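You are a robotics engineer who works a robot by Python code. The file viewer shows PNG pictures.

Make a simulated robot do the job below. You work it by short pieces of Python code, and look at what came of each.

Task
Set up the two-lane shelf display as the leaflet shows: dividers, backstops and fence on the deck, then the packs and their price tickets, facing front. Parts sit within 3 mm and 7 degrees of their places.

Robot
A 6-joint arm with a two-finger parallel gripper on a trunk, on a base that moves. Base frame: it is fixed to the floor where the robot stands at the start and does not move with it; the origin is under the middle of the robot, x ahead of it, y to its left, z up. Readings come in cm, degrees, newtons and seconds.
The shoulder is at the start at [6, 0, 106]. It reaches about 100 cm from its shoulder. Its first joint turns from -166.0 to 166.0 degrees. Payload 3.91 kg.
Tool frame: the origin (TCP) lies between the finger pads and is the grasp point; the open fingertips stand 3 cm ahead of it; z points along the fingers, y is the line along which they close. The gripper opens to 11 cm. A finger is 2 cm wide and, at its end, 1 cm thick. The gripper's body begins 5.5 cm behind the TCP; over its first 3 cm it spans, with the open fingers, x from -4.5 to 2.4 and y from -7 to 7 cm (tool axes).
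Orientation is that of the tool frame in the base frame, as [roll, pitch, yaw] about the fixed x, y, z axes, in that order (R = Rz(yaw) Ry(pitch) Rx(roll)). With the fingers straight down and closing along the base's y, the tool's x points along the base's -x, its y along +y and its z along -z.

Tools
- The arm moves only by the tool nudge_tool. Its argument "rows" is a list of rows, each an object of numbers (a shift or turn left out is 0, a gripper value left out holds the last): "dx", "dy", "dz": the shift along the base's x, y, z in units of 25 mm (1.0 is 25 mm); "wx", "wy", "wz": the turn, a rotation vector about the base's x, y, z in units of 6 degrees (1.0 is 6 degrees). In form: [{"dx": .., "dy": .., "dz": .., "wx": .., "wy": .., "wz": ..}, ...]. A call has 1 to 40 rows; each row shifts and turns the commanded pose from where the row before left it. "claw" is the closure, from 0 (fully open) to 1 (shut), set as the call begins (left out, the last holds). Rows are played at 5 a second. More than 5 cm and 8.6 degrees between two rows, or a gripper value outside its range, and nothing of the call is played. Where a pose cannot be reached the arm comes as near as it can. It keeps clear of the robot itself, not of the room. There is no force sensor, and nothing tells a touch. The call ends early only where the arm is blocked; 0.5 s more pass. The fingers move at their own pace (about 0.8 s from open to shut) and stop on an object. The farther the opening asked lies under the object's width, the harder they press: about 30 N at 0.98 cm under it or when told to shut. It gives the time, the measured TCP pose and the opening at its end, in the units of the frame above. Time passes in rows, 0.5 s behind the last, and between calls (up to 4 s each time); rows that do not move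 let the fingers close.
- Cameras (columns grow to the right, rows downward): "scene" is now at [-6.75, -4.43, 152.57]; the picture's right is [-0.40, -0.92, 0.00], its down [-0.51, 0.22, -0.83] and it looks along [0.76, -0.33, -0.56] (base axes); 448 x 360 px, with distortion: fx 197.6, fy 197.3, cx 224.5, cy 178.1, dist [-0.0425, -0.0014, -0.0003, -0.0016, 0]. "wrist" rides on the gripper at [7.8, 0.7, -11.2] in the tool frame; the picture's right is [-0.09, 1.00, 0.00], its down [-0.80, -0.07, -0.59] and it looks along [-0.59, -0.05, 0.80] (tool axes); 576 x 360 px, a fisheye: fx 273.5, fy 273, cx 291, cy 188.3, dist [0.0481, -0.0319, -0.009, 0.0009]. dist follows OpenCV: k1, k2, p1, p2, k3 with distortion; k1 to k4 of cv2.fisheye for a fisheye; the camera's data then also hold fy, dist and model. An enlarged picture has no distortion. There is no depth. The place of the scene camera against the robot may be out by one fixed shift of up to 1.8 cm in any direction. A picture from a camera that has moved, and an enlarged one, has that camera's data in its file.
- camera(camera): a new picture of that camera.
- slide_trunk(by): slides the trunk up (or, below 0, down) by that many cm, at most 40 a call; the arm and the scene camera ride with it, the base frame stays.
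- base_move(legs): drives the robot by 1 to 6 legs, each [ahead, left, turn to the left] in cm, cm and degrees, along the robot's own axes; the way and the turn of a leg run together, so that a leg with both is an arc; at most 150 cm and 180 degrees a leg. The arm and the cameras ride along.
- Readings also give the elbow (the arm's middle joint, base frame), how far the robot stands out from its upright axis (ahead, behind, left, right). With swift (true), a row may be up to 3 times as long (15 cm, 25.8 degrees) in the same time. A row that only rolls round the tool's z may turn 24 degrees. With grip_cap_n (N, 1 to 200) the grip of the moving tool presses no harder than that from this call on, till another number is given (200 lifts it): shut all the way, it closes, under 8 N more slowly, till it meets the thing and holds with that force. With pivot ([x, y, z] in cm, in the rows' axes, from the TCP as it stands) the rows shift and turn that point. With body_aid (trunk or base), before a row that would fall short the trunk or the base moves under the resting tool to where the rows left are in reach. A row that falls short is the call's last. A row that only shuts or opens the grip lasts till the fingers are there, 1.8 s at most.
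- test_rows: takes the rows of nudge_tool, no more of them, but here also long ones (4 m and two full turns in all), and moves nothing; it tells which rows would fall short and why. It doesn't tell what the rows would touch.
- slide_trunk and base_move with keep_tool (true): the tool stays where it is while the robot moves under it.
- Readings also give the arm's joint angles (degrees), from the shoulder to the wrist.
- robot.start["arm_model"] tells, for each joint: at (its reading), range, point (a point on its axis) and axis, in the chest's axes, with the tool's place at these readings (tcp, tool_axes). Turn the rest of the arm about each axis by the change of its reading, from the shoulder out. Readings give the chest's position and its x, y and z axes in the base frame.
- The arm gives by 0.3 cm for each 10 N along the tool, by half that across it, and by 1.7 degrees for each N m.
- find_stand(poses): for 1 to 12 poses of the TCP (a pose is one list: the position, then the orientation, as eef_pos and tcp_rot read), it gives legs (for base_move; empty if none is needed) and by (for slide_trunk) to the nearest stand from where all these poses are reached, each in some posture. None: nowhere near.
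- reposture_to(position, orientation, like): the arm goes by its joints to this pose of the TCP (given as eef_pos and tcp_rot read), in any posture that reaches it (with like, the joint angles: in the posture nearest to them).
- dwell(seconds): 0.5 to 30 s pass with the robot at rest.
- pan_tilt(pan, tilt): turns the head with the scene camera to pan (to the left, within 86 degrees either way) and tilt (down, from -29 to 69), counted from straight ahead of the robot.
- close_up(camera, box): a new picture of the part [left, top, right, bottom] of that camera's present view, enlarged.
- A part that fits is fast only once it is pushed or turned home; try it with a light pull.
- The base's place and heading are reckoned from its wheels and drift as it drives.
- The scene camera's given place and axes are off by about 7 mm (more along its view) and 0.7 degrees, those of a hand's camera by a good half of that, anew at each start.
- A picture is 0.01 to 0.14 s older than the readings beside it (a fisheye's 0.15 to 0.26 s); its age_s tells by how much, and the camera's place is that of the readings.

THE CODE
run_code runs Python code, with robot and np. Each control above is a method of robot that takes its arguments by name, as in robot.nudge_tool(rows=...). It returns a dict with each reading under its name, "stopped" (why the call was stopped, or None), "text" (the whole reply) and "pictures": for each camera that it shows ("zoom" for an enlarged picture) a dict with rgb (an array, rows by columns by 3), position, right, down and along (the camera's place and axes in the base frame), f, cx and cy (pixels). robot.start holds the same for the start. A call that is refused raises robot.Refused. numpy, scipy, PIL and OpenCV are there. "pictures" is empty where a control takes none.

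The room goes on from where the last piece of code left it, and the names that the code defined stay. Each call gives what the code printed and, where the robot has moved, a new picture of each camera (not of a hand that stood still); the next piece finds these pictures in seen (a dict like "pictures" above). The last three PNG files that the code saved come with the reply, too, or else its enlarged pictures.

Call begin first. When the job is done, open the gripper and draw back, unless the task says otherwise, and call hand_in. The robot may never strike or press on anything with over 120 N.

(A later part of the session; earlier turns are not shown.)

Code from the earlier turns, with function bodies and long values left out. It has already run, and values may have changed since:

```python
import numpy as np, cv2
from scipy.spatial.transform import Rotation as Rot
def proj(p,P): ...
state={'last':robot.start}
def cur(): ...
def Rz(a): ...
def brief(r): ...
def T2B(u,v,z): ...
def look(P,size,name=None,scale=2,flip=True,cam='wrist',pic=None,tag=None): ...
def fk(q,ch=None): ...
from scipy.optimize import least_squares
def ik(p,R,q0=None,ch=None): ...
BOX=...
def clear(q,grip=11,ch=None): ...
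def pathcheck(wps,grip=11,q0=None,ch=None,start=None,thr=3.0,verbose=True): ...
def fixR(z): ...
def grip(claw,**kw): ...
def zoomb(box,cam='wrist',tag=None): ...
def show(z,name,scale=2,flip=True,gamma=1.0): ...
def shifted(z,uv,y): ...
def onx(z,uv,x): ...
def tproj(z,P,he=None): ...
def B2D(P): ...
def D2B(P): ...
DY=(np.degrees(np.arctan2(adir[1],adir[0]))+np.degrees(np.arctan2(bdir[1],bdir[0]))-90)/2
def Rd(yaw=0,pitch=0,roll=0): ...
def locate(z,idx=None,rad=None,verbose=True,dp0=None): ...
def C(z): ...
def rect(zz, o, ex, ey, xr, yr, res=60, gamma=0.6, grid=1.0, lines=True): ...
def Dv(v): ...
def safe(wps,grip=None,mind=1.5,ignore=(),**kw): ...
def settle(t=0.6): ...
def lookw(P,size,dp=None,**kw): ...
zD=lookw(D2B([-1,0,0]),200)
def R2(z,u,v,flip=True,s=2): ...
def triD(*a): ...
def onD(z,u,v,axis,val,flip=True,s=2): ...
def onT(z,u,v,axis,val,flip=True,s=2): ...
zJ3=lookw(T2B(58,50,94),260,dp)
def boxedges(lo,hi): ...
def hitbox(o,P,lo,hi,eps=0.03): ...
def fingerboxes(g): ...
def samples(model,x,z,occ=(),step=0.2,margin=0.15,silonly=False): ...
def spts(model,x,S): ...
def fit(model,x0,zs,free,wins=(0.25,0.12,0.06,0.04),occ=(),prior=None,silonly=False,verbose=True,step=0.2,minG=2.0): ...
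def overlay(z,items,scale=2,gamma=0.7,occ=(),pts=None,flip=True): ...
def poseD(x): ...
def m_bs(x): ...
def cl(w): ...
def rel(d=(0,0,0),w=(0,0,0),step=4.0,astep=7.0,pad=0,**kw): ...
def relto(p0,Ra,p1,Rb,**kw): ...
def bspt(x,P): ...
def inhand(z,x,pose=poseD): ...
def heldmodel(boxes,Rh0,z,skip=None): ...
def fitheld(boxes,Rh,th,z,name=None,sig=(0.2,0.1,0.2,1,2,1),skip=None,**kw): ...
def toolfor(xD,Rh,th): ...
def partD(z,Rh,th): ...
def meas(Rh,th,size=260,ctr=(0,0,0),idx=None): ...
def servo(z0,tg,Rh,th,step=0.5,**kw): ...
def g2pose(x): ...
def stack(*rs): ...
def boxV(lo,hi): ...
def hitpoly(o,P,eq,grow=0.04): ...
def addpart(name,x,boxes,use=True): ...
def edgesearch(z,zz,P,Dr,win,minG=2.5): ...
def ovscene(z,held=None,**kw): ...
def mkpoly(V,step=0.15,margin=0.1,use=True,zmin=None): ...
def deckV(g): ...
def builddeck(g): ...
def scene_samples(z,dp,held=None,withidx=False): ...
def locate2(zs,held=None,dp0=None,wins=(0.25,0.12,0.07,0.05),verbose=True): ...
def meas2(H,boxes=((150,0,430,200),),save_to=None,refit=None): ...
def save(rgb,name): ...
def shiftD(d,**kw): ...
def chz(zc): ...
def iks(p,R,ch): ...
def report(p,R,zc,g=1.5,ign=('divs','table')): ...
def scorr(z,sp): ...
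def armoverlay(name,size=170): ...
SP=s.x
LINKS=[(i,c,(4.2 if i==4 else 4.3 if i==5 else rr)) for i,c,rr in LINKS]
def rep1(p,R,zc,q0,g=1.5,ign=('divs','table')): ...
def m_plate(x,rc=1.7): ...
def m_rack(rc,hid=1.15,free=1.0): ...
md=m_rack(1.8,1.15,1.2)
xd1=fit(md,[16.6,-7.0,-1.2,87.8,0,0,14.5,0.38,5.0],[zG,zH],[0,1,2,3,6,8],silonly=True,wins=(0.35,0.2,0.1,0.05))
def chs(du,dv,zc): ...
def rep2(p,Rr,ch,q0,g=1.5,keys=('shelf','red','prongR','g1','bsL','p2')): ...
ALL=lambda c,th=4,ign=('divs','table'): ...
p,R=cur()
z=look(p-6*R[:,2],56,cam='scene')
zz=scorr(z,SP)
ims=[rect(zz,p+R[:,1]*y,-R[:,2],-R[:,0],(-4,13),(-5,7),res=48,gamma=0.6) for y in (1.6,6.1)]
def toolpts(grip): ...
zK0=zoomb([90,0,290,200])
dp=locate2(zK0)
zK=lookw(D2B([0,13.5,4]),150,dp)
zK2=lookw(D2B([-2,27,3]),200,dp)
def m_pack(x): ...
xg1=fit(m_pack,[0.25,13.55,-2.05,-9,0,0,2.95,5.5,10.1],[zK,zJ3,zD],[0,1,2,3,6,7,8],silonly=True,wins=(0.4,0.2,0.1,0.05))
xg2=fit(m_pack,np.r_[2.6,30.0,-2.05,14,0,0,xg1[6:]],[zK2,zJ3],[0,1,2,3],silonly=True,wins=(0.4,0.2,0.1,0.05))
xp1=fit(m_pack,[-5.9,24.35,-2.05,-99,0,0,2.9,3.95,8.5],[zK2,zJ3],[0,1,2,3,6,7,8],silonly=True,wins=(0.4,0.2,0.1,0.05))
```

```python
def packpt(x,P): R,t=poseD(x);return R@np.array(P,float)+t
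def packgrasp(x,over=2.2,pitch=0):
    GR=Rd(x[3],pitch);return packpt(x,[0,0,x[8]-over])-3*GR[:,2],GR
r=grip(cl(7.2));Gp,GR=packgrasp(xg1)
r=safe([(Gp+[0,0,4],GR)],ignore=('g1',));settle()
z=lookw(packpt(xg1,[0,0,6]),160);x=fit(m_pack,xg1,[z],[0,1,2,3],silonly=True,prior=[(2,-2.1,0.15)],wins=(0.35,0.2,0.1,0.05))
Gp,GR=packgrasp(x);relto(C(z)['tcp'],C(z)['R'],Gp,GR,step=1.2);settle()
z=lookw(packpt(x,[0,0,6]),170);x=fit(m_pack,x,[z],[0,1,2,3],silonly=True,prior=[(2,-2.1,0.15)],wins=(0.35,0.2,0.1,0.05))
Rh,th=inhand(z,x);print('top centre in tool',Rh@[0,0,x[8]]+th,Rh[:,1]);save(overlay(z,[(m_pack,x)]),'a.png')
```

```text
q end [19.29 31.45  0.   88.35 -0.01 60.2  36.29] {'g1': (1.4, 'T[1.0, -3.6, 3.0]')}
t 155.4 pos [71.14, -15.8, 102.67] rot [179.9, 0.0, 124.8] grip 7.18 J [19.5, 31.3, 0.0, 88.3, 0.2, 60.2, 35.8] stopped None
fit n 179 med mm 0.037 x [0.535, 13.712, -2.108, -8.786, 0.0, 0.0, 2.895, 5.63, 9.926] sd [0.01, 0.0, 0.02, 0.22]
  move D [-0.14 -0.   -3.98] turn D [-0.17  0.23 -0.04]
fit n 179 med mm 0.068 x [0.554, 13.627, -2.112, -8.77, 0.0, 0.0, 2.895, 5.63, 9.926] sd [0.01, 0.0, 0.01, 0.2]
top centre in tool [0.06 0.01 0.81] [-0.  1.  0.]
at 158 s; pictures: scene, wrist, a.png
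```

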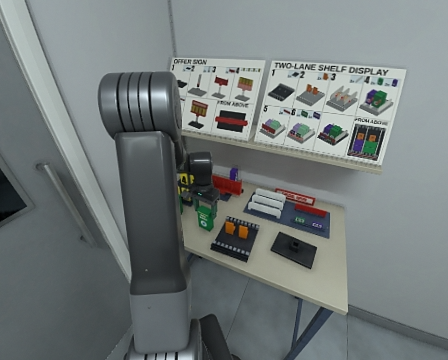

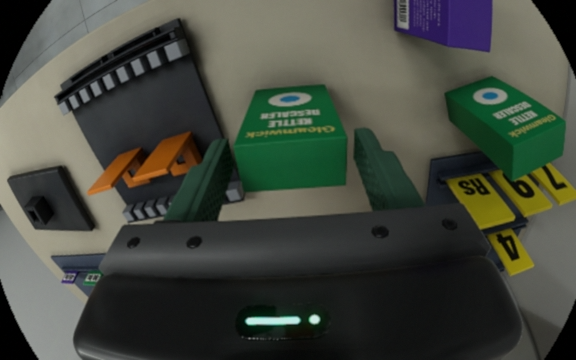

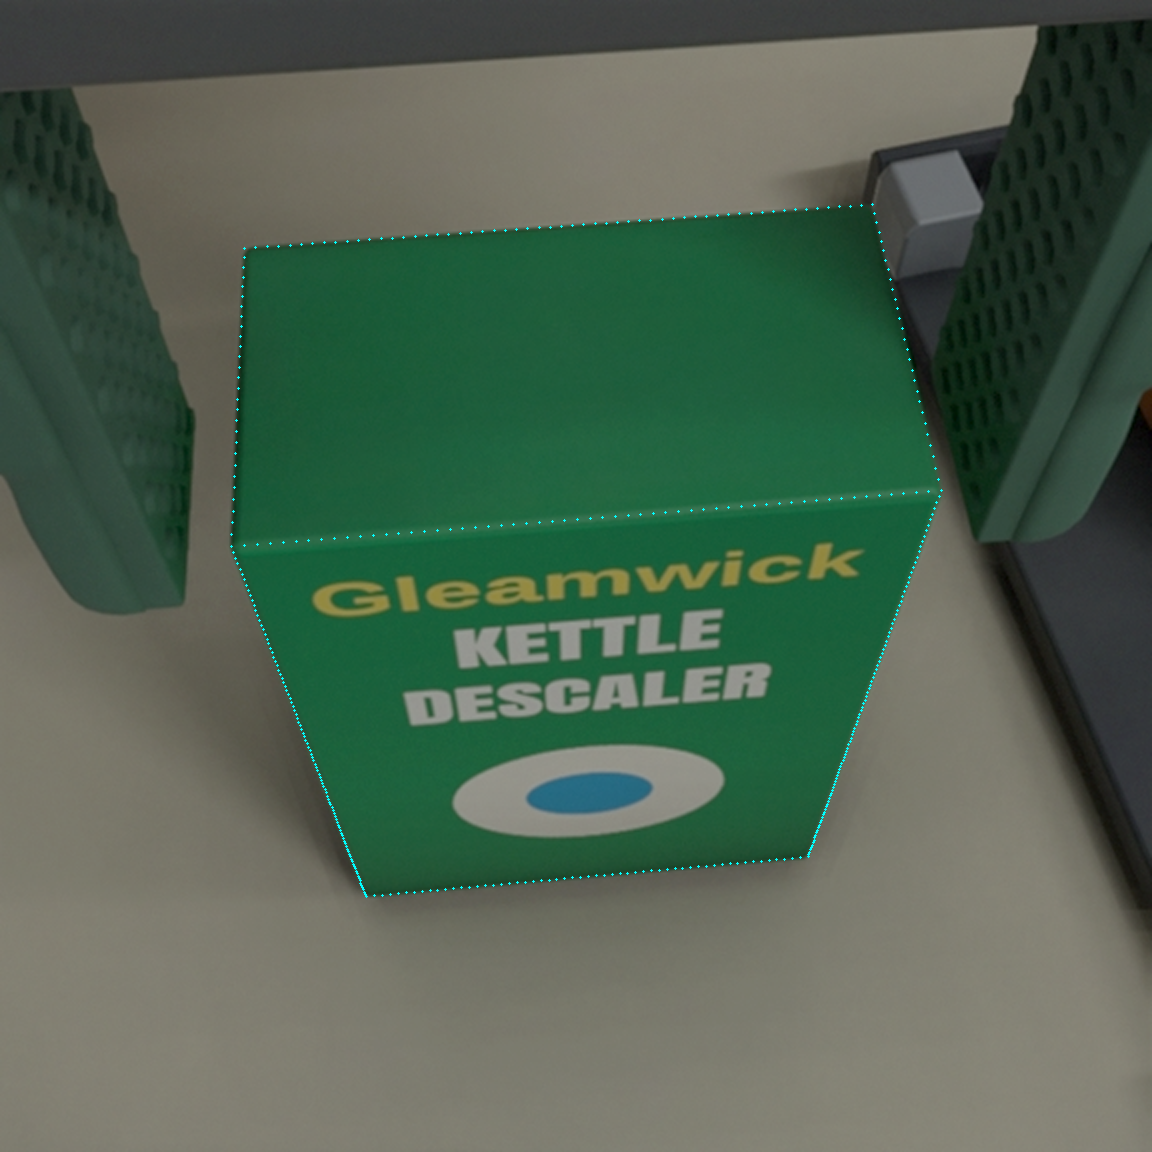

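```python
r=grip(1.0,grip_cap_n=18);print(r['grip_width'])
shiftD([0,0,0.8],step=0.4);rel(Dv([0.3,4.0,0]),[0,0,8.8],step=1.2);settle()
z=zoomb([210,50,380,220]);GB=m_pack(x)[2];Rg,tg_=fitheld(GB,Rh,th,z,'a.png',silonly=True);print(th)
shiftD([0,0,-0.9],step=0.2);settle();r=grip(cl(7.2));shiftD([0,0,4.5],step=1.5);settle()
z=lookw(D2B([0.8,17.6,4]),160);xg1=fit(m_pack,np.r_[0.85,17.6,-2.1,0,0,0,x[6:]],[z],[0,1,2,3],silonly=True,prior=[(2,-2.1,0.15)],wins=(0.35,0.2,0.1,0.05))
save(overlay(z,[(m_pack,xg1)]),'b.png')
```

```text
5.59
  shift [0.  0.  0.8]
fit n 157 med mm 0.057 x [-0.04, -0.05, 10.907, 0.102, 0.263, 0.119] sd [0.01, 0.01, 0.02, 0.13, 0.09, 0.2]
[ 0.11 -0.03 10.73]
  shift [ 0.   0.  -0.9]
  shift [0.  0.  4.5]
fit n 152 med mm 0.023 x [0.883, 17.619, -2.242, -0.189, 0.0, 0.0, 2.895, 5.63, 9.926] sd [0.01, 0.0, 0.02, 0.2]
at 167 s; pictures: scene, wrist, a.png, b.png
```

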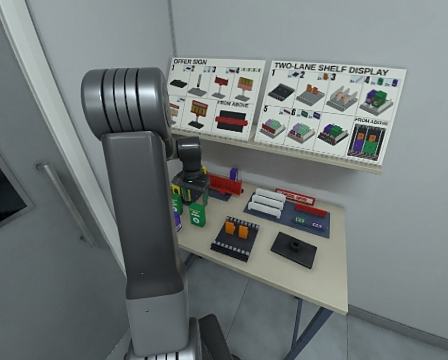

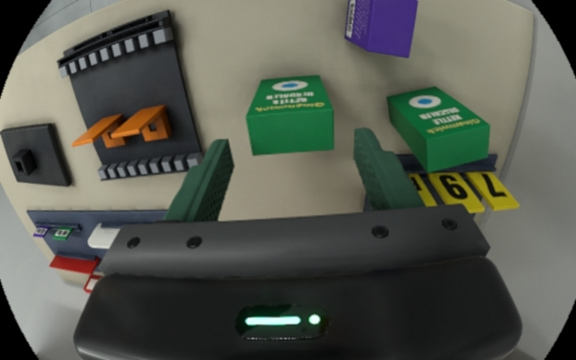

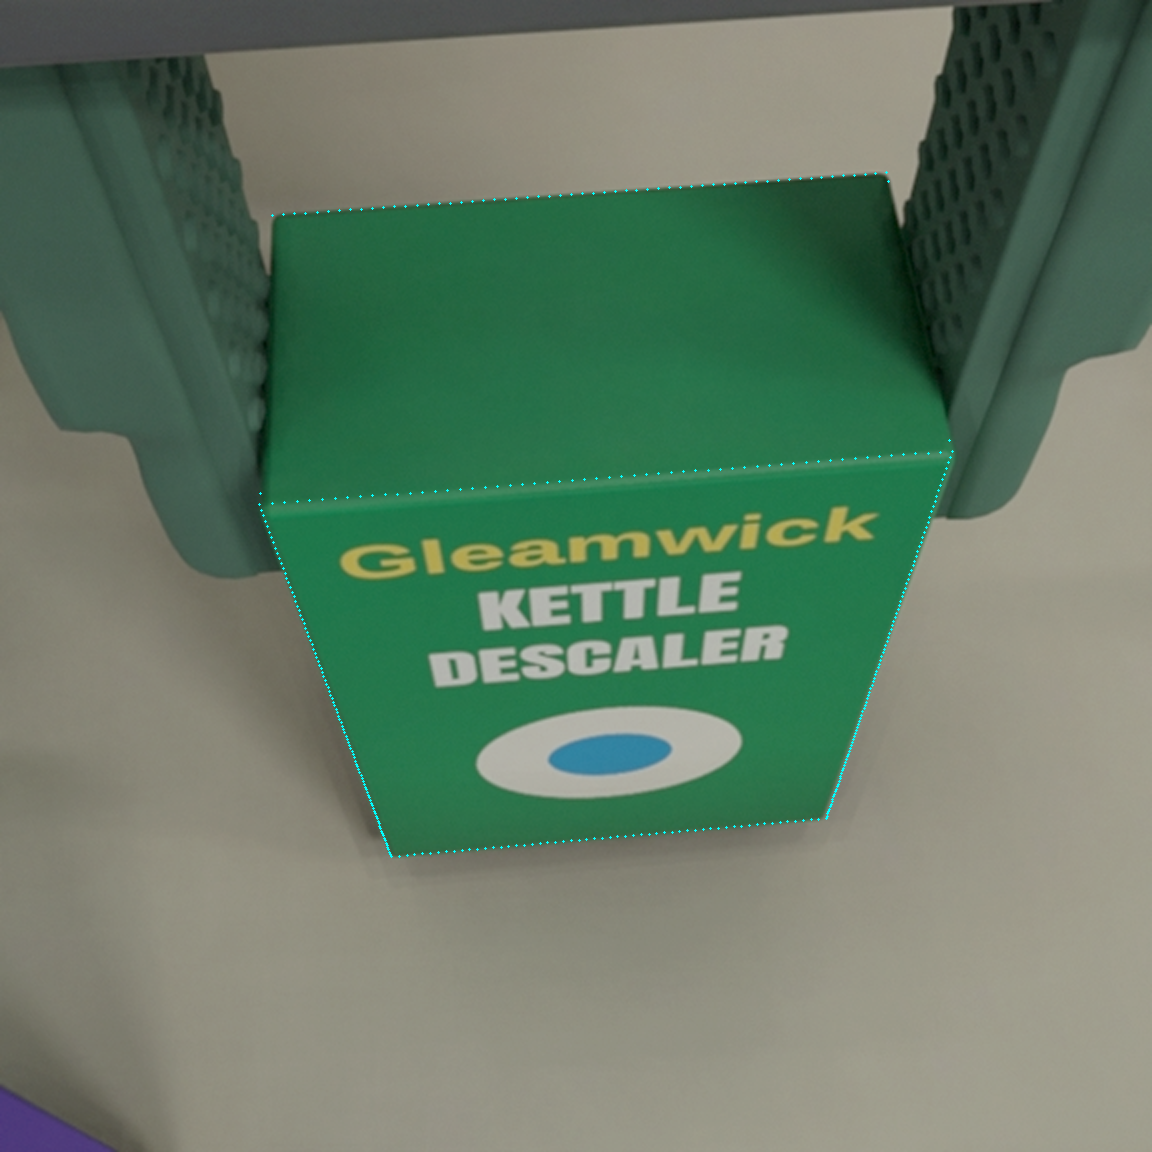

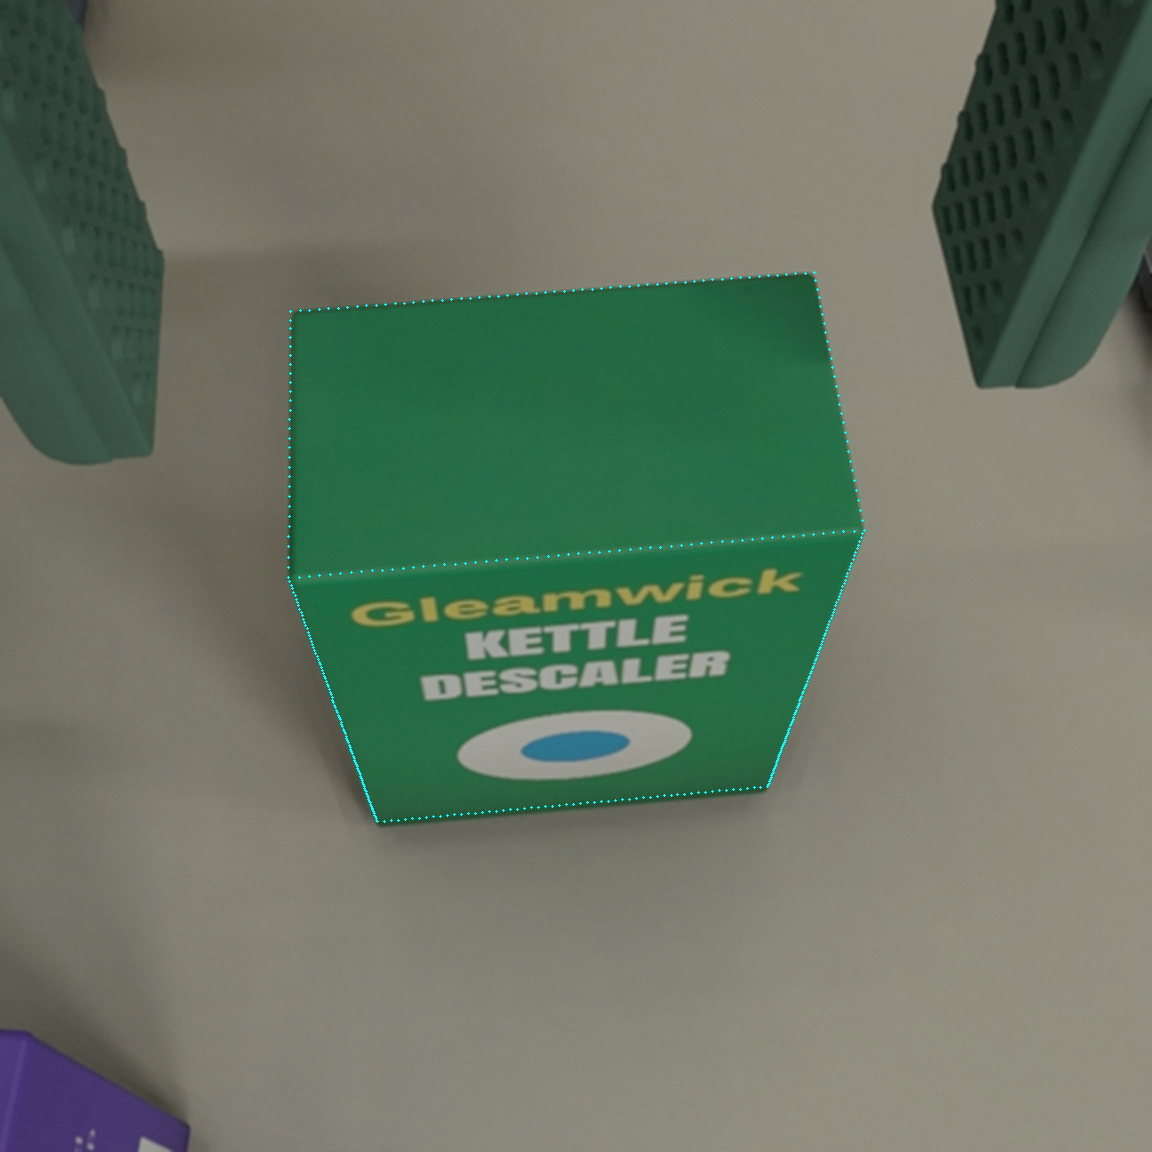

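```python
BOX['g1']=([58.1,43.3,88],[61.2,49.2,98.0])
r=grip(cl(11),grip_cap_n=200)
r=safe([(D2B([2,12,16]),Rd(0,5)),(D2B([7,-7,14]),Rd(-2,17))]);settle()
zL0=lookw(D2B([3,0,0]),200);dp=locate2(zL0)
zL=lookw(D2B([20,-7,1]),170,dp);zL2=lookw(D2B([20,-25,1]),170,dp)
xd1=fit(md,xd1+np.r_[-0.1,0,-0.2,np.zeros(6)],[zL],[0,1,2,3],silonly=True,wins=(0.35,0.2,0.1,0.05))
save(ovscene(zL0),'a.png');save(overlay(zL,[(md,xd1)]),'b.png');show(zL2,'c.png')
```

```text
q end [44.42 29.09  0.   91.39 -1.79 42.56  5.3 ] {}
t 169.3 pos [71.0, -18.2, 106.08] rot [179.9, 5.0, 133.5] grip 11.02 J [21.2, 27.9, 0.0, 87.6, -2.4, 60.0, 26.5] stopped None
t 170.7 pos [60.63, -34.81, 104.04] rot [-179.9, 16.9, 131.7] grip 11.02 J [44.3, 29.0, 0.0, 91.5, -2.0, 42.6, 5.4] stopped None
locate2 n 272 med mm 0.099 dp [ 0.08  0.17 -0.06] [ 0.04 -0.01  0.01]
fit n 93 med mm 0.076 x [16.446, -6.839, -1.202, 87.827, 0.0, 0.0, 14.433, 0.38, 4.678] sd [0.02, 0.01, 0.02, 0.11]
at 171 s; pictures: scene, wrist, a.png, b.png, c.png
```

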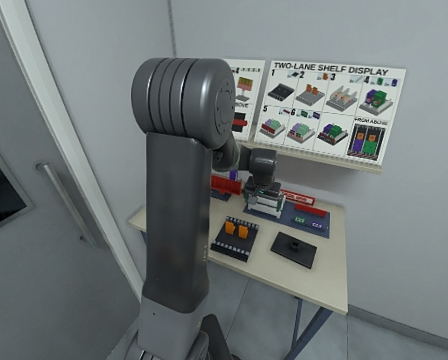

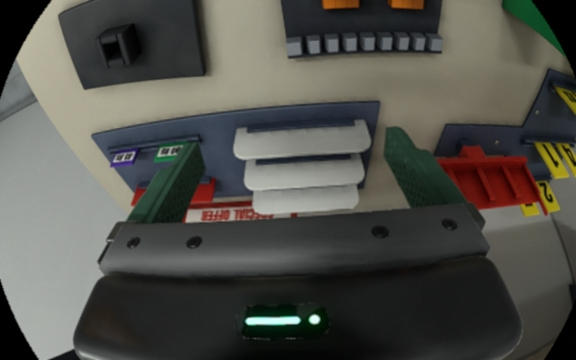

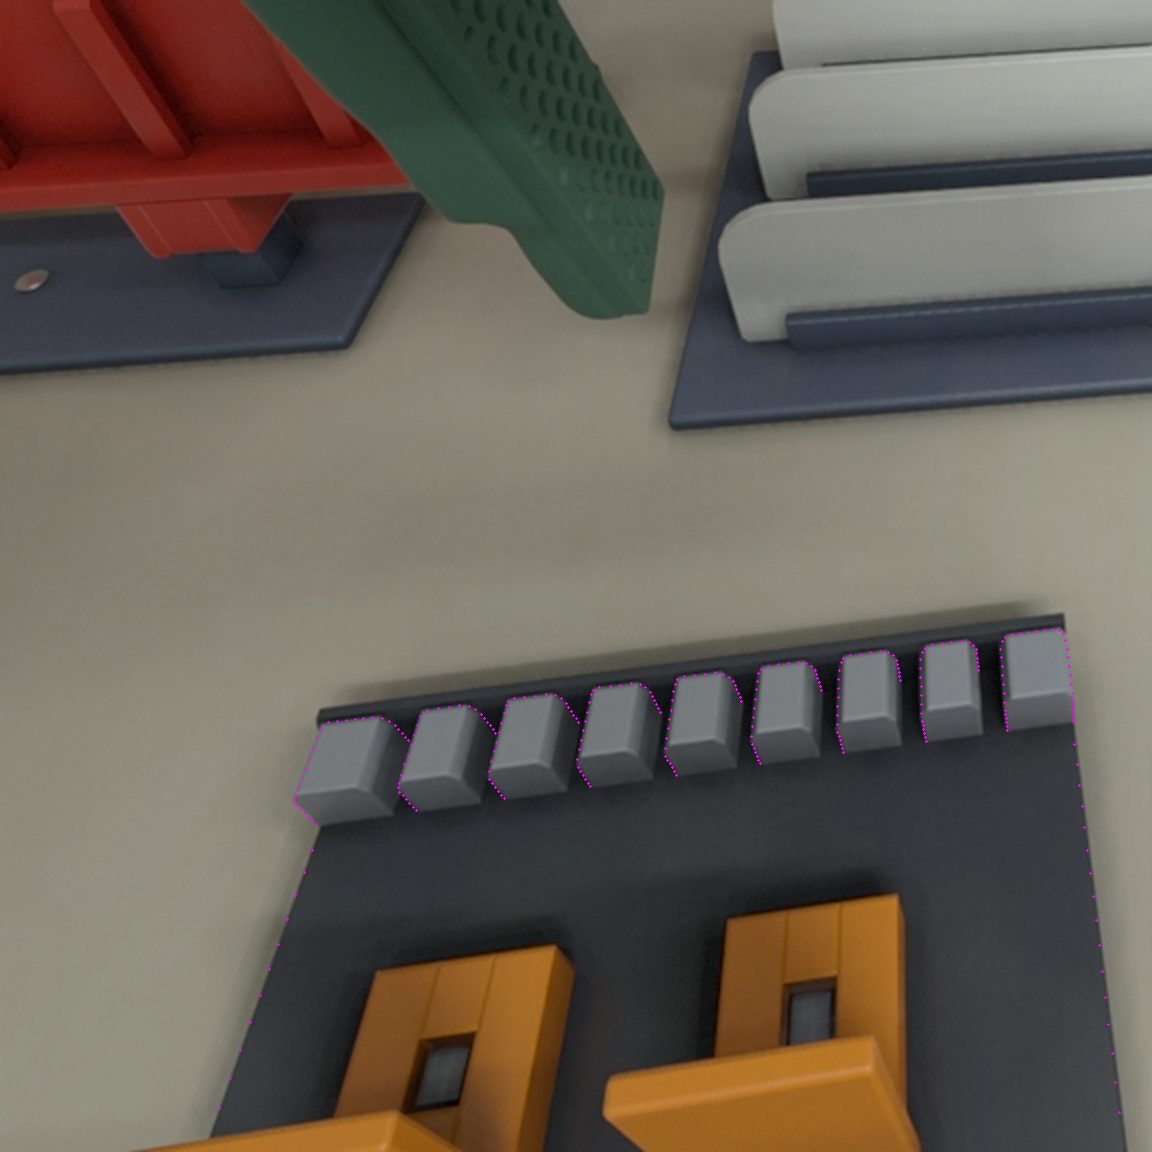

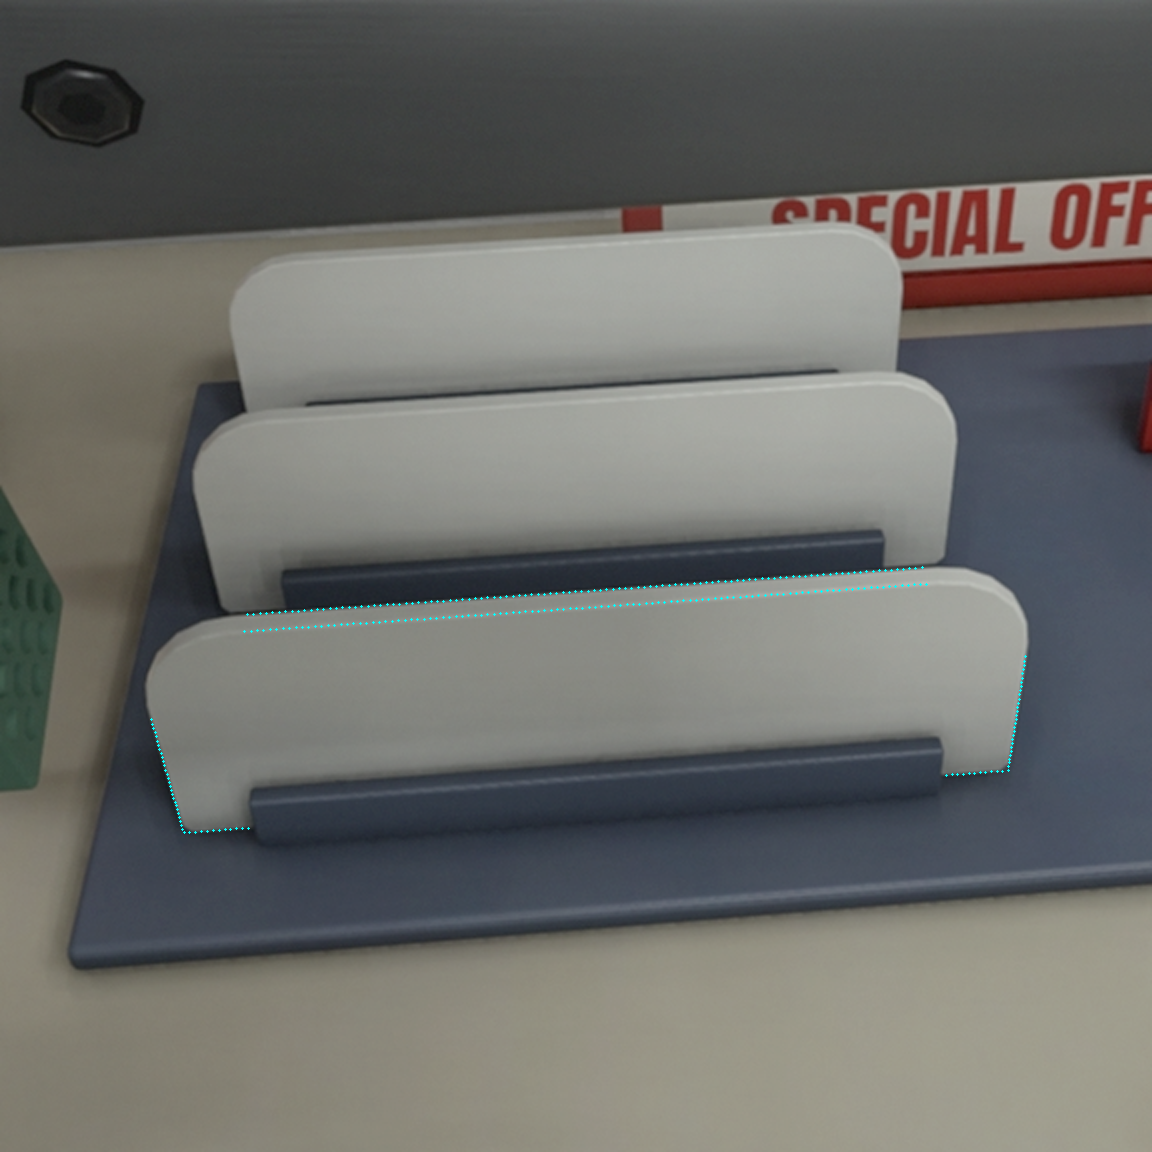

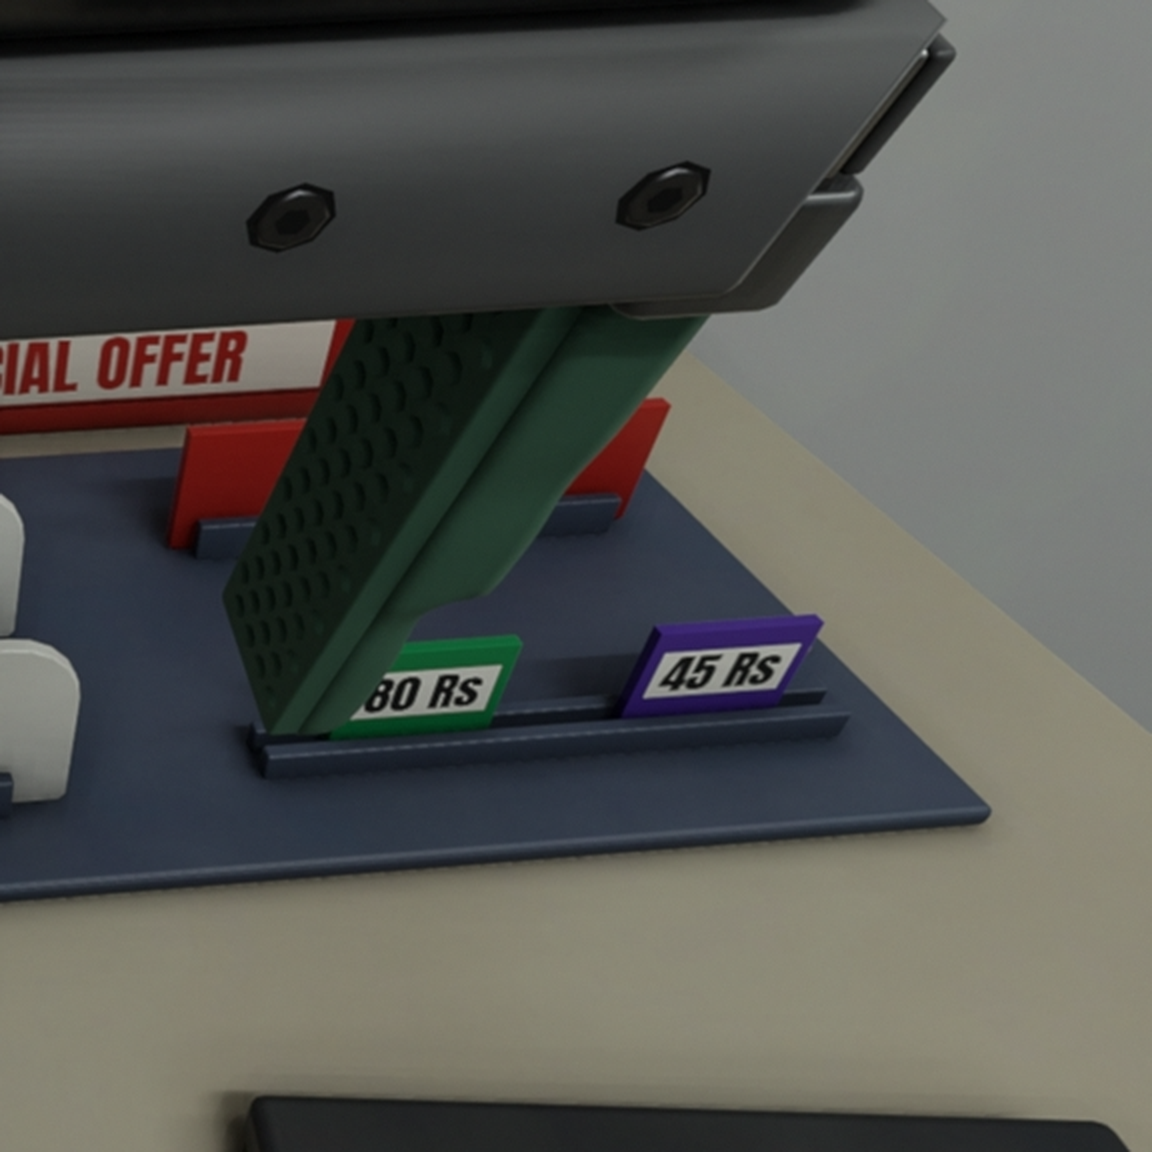

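```python
r=safe([(D2B([5,-14,13]),Rd(42,17))]);settle()
zM0=lookw(D2B([1,0,0]),170);dp=locate2(zM0)
zM=lookw(D2B([20,-7,1]),170,dp)
xd1=fit(md,xd1,[zL,zM],[0,1,2,3,6,8],silonly=True,wins=(0.35,0.2,0.1,0.05))
xd2=fit(md,np.r_[xd1[:3]+[5.4,-0.21,0],xd1[3:]],[zL,zM],[0,1,2,3],silonly=True,occ=[m_plate(xd1)[:3]],prior=[(2,xd1[2],0.02),(3,xd1[3],0.2)])
xd3=fit(md,np.r_[xd2[:3]+[5.4,-0.21,0],xd2[3:]],[zL,zM],[0,1,2,3],silonly=True,occ=[m_plate(xd1)[:3],m_plate(xd2)[:3]],prior=[(2,xd1[2],0.02),(3,xd1[3],0.2)])
save(overlay(zM,[(md,xd1),(md,xd2),(md,xd3)]),'a.png')
R,t=poseD(xd1);save(rect(C(zL),t-R[:,1]*-0.19,-R[:,0],R[:,2],(-8,8),(-0.6,5.4),res=105,gamma=0.8,grid=0.5),'b.png')
```

```text
q end [ 58.62  31.71   0.    85.42  16.99  53.88 -63.03] {}
t 173.0 pos [54.26, -38.08, 103.02] rot [179.8, 17.5, 175.6] grip 11.02 J [58.7, 31.5, 0.0, 85.7, 17.6, 53.8, -63.5] stopped None
locate2 n 386 med mm 0.088 dp [-0.16  0.08 -0.11] [ 0.01 -0.09 -0.04]
fit n 183 med mm 0.088 x [16.731, -6.846, -1.547, 87.745, 0.0, 0.0, 14.643, 0.38, 4.737] sd [0.01, 0.01, 0.03, 0.08, 0.01, 0.02]
fit n 115 med mm 0.093 x [22.192, -7.043, -1.516, 87.59, 0.0, 0.0, 14.643, 0.38, 4.737] sd [0.02, 0.01, 0.02, 0.15]
fit n 20 med mm 0.097 x [27.659, -7.254, -1.547, 87.745, 0.0, 0.0, 14.643, 0.38, 4.737] sd [0.04, 0.02, 0.04, 0.4]
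at 174 s; pictures: scene, wrist, a.png, b.png
```

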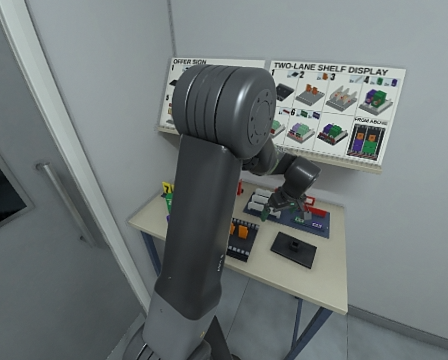

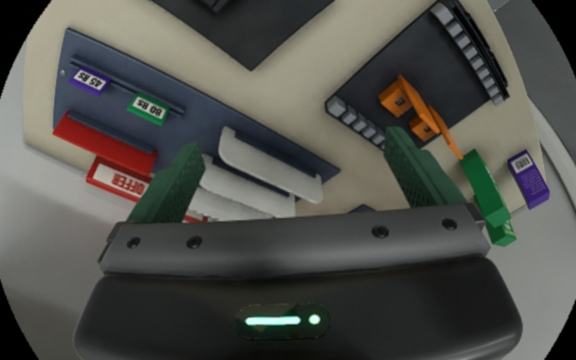

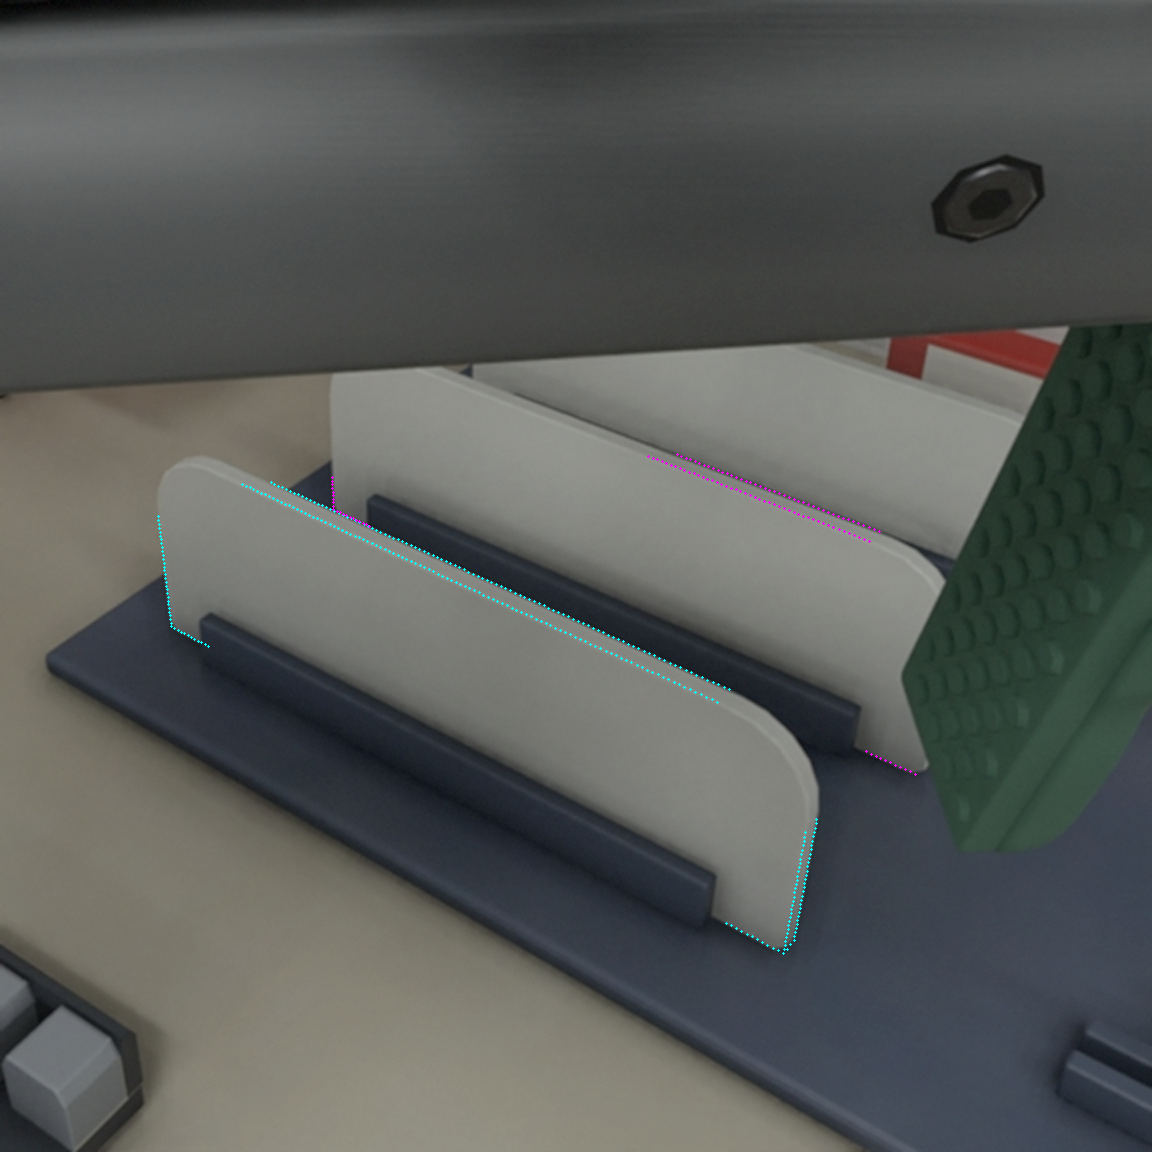

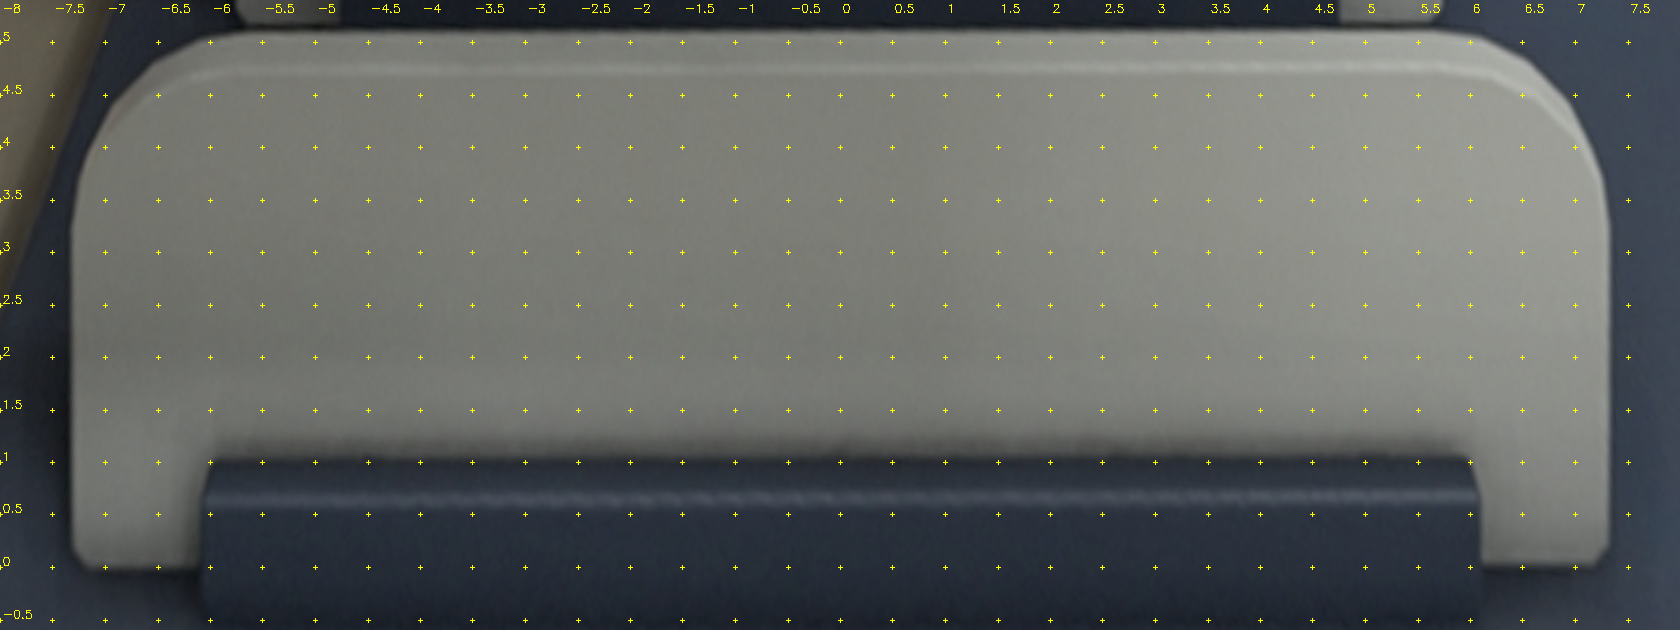

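```python
def divV(L=14.64,T=0.39,Hh=4.78,rc=1.6,ch=0.15):
    prof=[(L/2-ch,0),(L/2,ch)]+[(L/2-rc+rc*np.cos(a),Hh-rc+rc*np.sin(a)) for a in np.linspace(0,np.pi/2,6)]
    return [[s*x,y,zz] for x,zz in prof for s in (-1,1) for y in (-T/2,T/2)]
DIV=mkpoly(divV(),step=0.15,margin=0.06)
def polysamples(q,R,t,z,skip=None,occ=(),silonly=True,fing=True):
    zz=C(z);o=R.T@(zz['position']-t);P=q['P'];v0=((o-P)*q['N0']).sum(1)>0;v1=((o-P)*q['N1']).sum(1)>0;vis=(v0^v1) if silonly else (v0|v1)
    if skip is not None: vis&=~skip(P)
    Pw=P@R.T+t
    if z['cam']=='wrist' and fing:
        Pt=(Pw-zz['tcp'])@zz['R'];ot=(zz['position']-zz['tcp'])@zz['R']
        for l2,h2 in fingerboxes(z['grip']): vis&=~hitbox(ot,Pt,l2,h2,-0.02)
    for q2,R2_,t2 in occ: vis&=~hitpoly((zz['position']-t2)@R2_,(Pw-t2)@R2_,q2['eq'])
    uv=proj(zz,Pw);h,w=z['rgb'].shape[:2];vis&=(uv[:,0]>6)&(uv[:,0]<w-7)&(uv[:,1]>6)&(uv[:,1]<h-7)
    return P[vis],q['D'][vis]
def fitpoly(q,R,t,zs,sig,wins=(0.25,0.12,0.07,0.05),skip=None,occ=(),verbose=True):
    # correction in the part's own axes: 3 shifts (cm), 3 turns (deg), with priors sig
    x=np.zeros(6);sig=np.array(sig,float);pose=lambda x:(R@Rot.from_rotvec(x[3:],degrees=True).as_matrix(),t+R@x[:3])
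    for win in wins:
        data=[]
        for z in zs:
            Rc,tc=pose(x);P,Dr=polysamples(q,Rc,tc,z,skip,occ)
            if len(P)<3: continue
            ok,m,n,sc,g=edgesearch(z,C(z),P@Rc.T+tc,Dr@Rc.T,win);data.append((C(z),P[ok],m[ok],n[ok],sc,np.sqrt(np.minimum(g[ok]/12,1))))
        def res(x):
            Rc,tc=pose(x);return np.concatenate([((proj(zz,P@Rc.T+tc)-m)*n).sum(1)/sc for zz,P,m,n,sc,wt in data])
        wt=np.concatenate([d[5] for d in data])
        for it in range(4):
            w=wt/np.sqrt(1+(res(x)/max(win/3,0.02))**2);s=least_squares(lambda y:np.r_[w*res(y)/0.03,y/sig],x,method='lm');x=s.x
    if verbose: print('fitpoly n',len(wt),'med mm',round(float(np.median(np.abs(res(x)))*10),3),'corr',x,'sd',np.sqrt(np.diag(np.linalg.inv(s.jac.T@s.jac))))
    return pose(x)
def xof(R,t):
    e=Rot.from_matrix(Rz(-DY)@R).as_euler('xyz',degrees=True);return np.r_[B2D(t),e[2],e[1],e[0]]
def ovpoly(z,items,base=None,gamma=0.7,silonly=False):
    im=(overlay(z,[],gamma=gamma,flip=False) if base is None else base[::-1,::-1].copy())
    for k,(q,R,t) in enumerate(items):
        P,_=polysamples(q,R,t,z,silonly=silonly)
        if len(P):
            for u,v in proj(C(z),P@R.T+t): cv2.circle(im,(int(round((u+.5)*2-.5)),int(round((v+.5)*2-.5))),1,[(255,0,0),(0,255,255),(255,255,0)][k%3],-1)
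    return im[::-1,::-1].copy() if z['cam']=='wrist' else im
PHI=51
def divgrasp(x,along=5.3,up=0.0,back=0.0):
    R,t=poseD(x);GR=Rd(x[3]-180,-PHI);pad=t+R@[along,back,4.78-0.8+up];return pad-2.2*GR[:,2],GR
BOX['divs']=([75.3,14.3,88],[87.5,29.9,93.3])
r=grip(cl(1.8))
r=safe([(D2B([3,-8,14]),Rd(-30,-5)),(D2B([4,-6,12]),Rd(-92,-35))])
r=robot.slide_trunk(by=-15,keep_tool=True);state['last']=r;brief(r);print(r['chest position'])
for x in (xd1,xd2,xd3):
    wp=[divgrasp(np.r_[xd1[0]-6,xd1[1:]],7.9,3.5),divgrasp(np.r_[xd1[0]-3,xd1[1:]],7.9,1.2),divgrasp(x,7.9,1.2),divgrasp(x,5.3,0.6),divgrasp(x),divgrasp(x,up=1.5),divgrasp(np.r_[xd1[0]-4,xd1[1:]],up=1.5)]
    pathcheck(wp,grip=1.8,thr=3.5)
```

```text
q end [58.65 37.46  0.   79.78 36.06 73.35 65.99] {}
t 178.4 pos [57.14, -32.64, 104.06] rot [-179.6, -5.2, 103.5] grip 1.86 J [46.9, 32.5, 0.0, 83.4, 2.3, 68.7, 28.8] stopped None
t 180.9 pos [59.32, -31.81, 102.01] rot [179.9, -34.9, 41.6] grip 1.86 J [58.6, 37.2, 0.0, 80.2, 36.1, 73.1, 65.8] stopped None
t 183.7 pos [59.25, -31.87, 102.04] rot [179.7, -34.8, 41.7] grip 1.86 J [58.5, 27.0, 0.0, 69.3, 34.2, 90.3, 78.0] stopped None
[22.88, 5.74, 91.0]
q end [59.18 43.35  0.   58.97 49.81 90.09 73.94] {'shelf': (0.9, 'L4'), 'table': (3.1, 'T[-1.0, 1.9, 3.0]'), 'red': (3.2, 'T[1.0, 1.9, 3.0]'), 'prongR': (3.2, 'T[1.0, 1.9, 3.0]'), 'divs': (-2.1, 'T[-1.0, 1.9, 3.0]'), 'bsR': (3.0, 'T[-1.0, -1.9, 3.0]')}
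q end [59.18 43.35  0.   58.97 49.81 90.09 73.94] {'shelf': (0.9, 'L4'), 'table': (3.1, 'T[-1.0, 1.9, 3.0]'), 'red': (3.2, 'T[1.0, -1.9, 3.0]'), 'prongR': (3.0, 'T[1.0, -1.9, 3.0]'), 'divs': (-2.1, 'T[-1.0, 1.9, 3.0]'), 'bsR': (3.0, 'T[-1.0, -1.9, 3.0]')}
q end [59.18 43.35  0.   58.97 49.81 90.09 73.94] {'shelf': (0.8, 'L4'), 'wall': (2.9, 'T[2.4, 6.2, -5.6]'), 'table': (3.1, 'T[-1.0, 1.9, 3.0]'), 'red': (3.3, 'T[1.0, 1.9, 3.0]'), 'prongR': (3.1, 'T[1.0, 0.9, 3.0]'), 'divs': (-2.1, 'T[-1.0, -1.9, 3.0]'), 'bsR': (3.0, 'T[-1.0, -1.9, 3.0]'), 'offer': (1.9, 'T[-4.4, 1.4, -5.8]')}
at 184 s; pictures: scene, wrist
```

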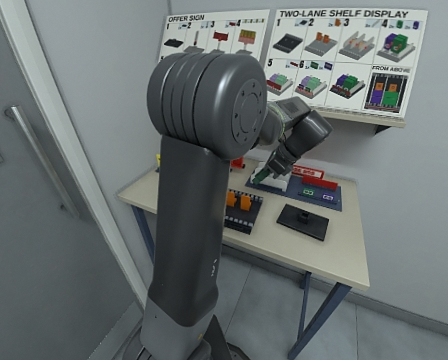

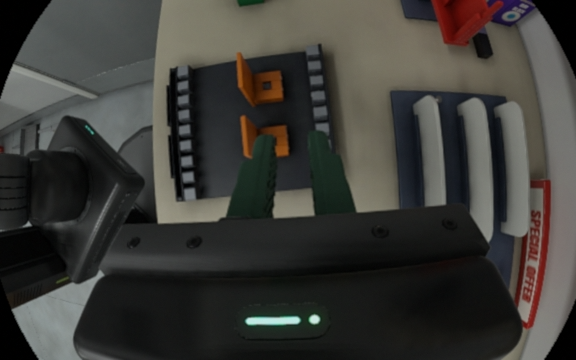

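```python
r=safe([divgrasp(np.r_[xd1[0]-6,xd1[1:]],7.9,3.5)],mind=2.0);settle()
def armoverlay(name,size=80,gamma=0.7):
    p,R,Ts=fk(state['last']['joint angles']);p2=cur()[0];z=look(p-20.5*R[:,2]+[0,0,3],size,cam='scene');zz=scorr(z,SP)
    im=cv2.resize((255*(z['rgb']/255.)**gamma).astype(np.uint8),None,fx=3,fy=3,interpolation=cv2.INTER_CUBIC)
    th=np.linspace(0,2*np.pi,40)
    for i,c,rr in LINKS:
        if i<4: continue
        P=Ts[i][0]@c+Ts[i][1]+p2-p;d=P-zz['position'];d/=np.linalg.norm(d);e1=np.cross(d,[0,0,1]);e1/=np.linalg.norm(e1);e2=np.cross(d,e1)
        uv=(proj(zz,P+rr*(np.cos(th)[:,None]*e1+np.sin(th)[:,None]*e2))+.5)*3-.5
        cv2.polylines(im,[uv.astype(np.int32)],True,(255,255,0) if i==4 else (0,255,255),1)
    for zz_,col in ((119.1,(255,0,0)),):
        uv=(proj(zz,np.array([T2B(75.9,v,zz_) for v in (-11,45)]))+.5)*3-.5;cv2.polylines(im,[uv.astype(np.int32)],False,col,1)
    for c,rr in toolpts(state['last']['grip_width']):
        u,v=(proj(zz,p2+R@np.array(c))[0]+.5)*3-.5;cv2.circle(im,(int(u),int(v)),max(2,int(rr*3*zz['f']/((p+R@np.array(c)-zz['position'])@zz['along']))),(255,0,255),1)
    save(im,name);return zz
zz=armoverlay('a.png',130)
```

```text
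q end [57.07 39.11  0.   62.85 50.24 88.73 75.55] {'shelf': (0.9, 'L4')}
Traceback (most recent call last):
  File "code70", line 2, in <module>
    r=safe([divgrasp(np.r_[xd1[0]-6,xd1[1:]],7.9,3.5)],mind=2.0);settle()
  File "code25", line 21, in safe
    assert ok and min(v[0] for k,v in worst.items() if k not in ignore)>mind,'too near'
           ^^^^^^^^^^^^^^^^^^^^^^^^^^^^^^^^^^^^^^^^^^^^^^^^^^^^^^^^^^^^^^^^^
AssertionError: too near
at 184 s; pictures: none, as the robot has not moved
```

```python
def each(wp,g=1.8,keys=('shelf',),q=None,ch=None):
    q=state['last']['joint angles'] if q is None else q
    for p,R in wp:
        q,e=ik(p,R,q,ch);c=clear(q,g,ch);print('  ',B2D(p),np.round(q).astype(int),{k:v[0] for k,v in c.items() if k in keys or v[0]<2.0})
x=xd3
each([divgrasp(np.r_[xd1[0]-9,xd1[1:]],3,3.5),divgrasp(np.r_[xd1[0]-6,xd1[1:]],6,1.2),divgrasp(x,7.9,1.2),divgrasp(x),divgrasp(x,up=1.5),divgrasp(xd2,up=1.5),divgrasp(xd1,up=1.5)])
r=safe([divgrasp(np.r_[xd1[0]-9,xd1[1:]],3,3.5)],mind=2.0);settle()
zz=armoverlay('a.png',130)
```

```text
[ 7.78 -5.56  7.32] [63 37  0 66 49 92 71] {'shelf': 3.0}
   [10.9  -2.56  5.02] [59 41  0 63 50 88 72] {'shelf': 2.6}
   [27.9  -1.07  5.02] [55 63  0 21 51 98 90] {'shelf': 1.5, 'divs': 0.0}
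   [27.8  -3.67  3.82] [57 65  0 20 51 99 89] {'shelf': 2.7, 'divs': -2.1, 'offer': 1.9}
   [27.8  -3.67  5.32] [ 57  64   0  19  51 101  90] {'shelf': 1.2, 'divs': -0.6}
   [22.34 -3.46  5.35] [58 55  0 37 50 95 83] {'shelf': 1.0, 'divs': -0.6}
   [16.87 -3.26  5.32] [58 48  0 50 50 92 77] {'shelf': 1.0, 'divs': -0.6}
q end [62.62 37.3   0.   66.06 48.99 91.96 70.97] {'bsR': (1.8, 'T[-1.0, -1.9, 3.0]')}
Traceback (most recent call last):
  File "code71", line 8, in <module>
    r=safe([divgrasp(np.r_[xd1[0]-9,xd1[1:]],3,3.5)],mind=2.0);settle()
  File "code25", line 21, in safe
    assert ok and min(v[0] for k,v in worst.items() if k not in ignore)>mind,'too near'
           ^^^^^^^^^^^^^^^^^^^^^^^^^^^^^^^^^^^^^^^^^^^^^^^^^^^^^^^^^^^^^^^^^
AssertionError: too near
at 184 s; pictures: none, as the robot has not moved
```

```python
r=safe([divgrasp(np.r_[xd1[0]-9,xd1[1:]],3,3.5)],mind=1.5);settle()
zz=armoverlay('a.png',130)
```

```text
q end [62.62 37.3   0.   66.06 48.99 91.96 70.97] {'bsR': (1.8, 'T[-1.0, -1.9, 3.0]')}
t 184.6 pos [62.22, -34.41, 97.39] rot [-180.0, -50.7, 41.5] grip 1.86 J [62.6, 37.1, 0.0, 66.2, 48.8, 91.9, 70.9] stopped None
at 185 s; pictures: scene, wrist, a.png
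```

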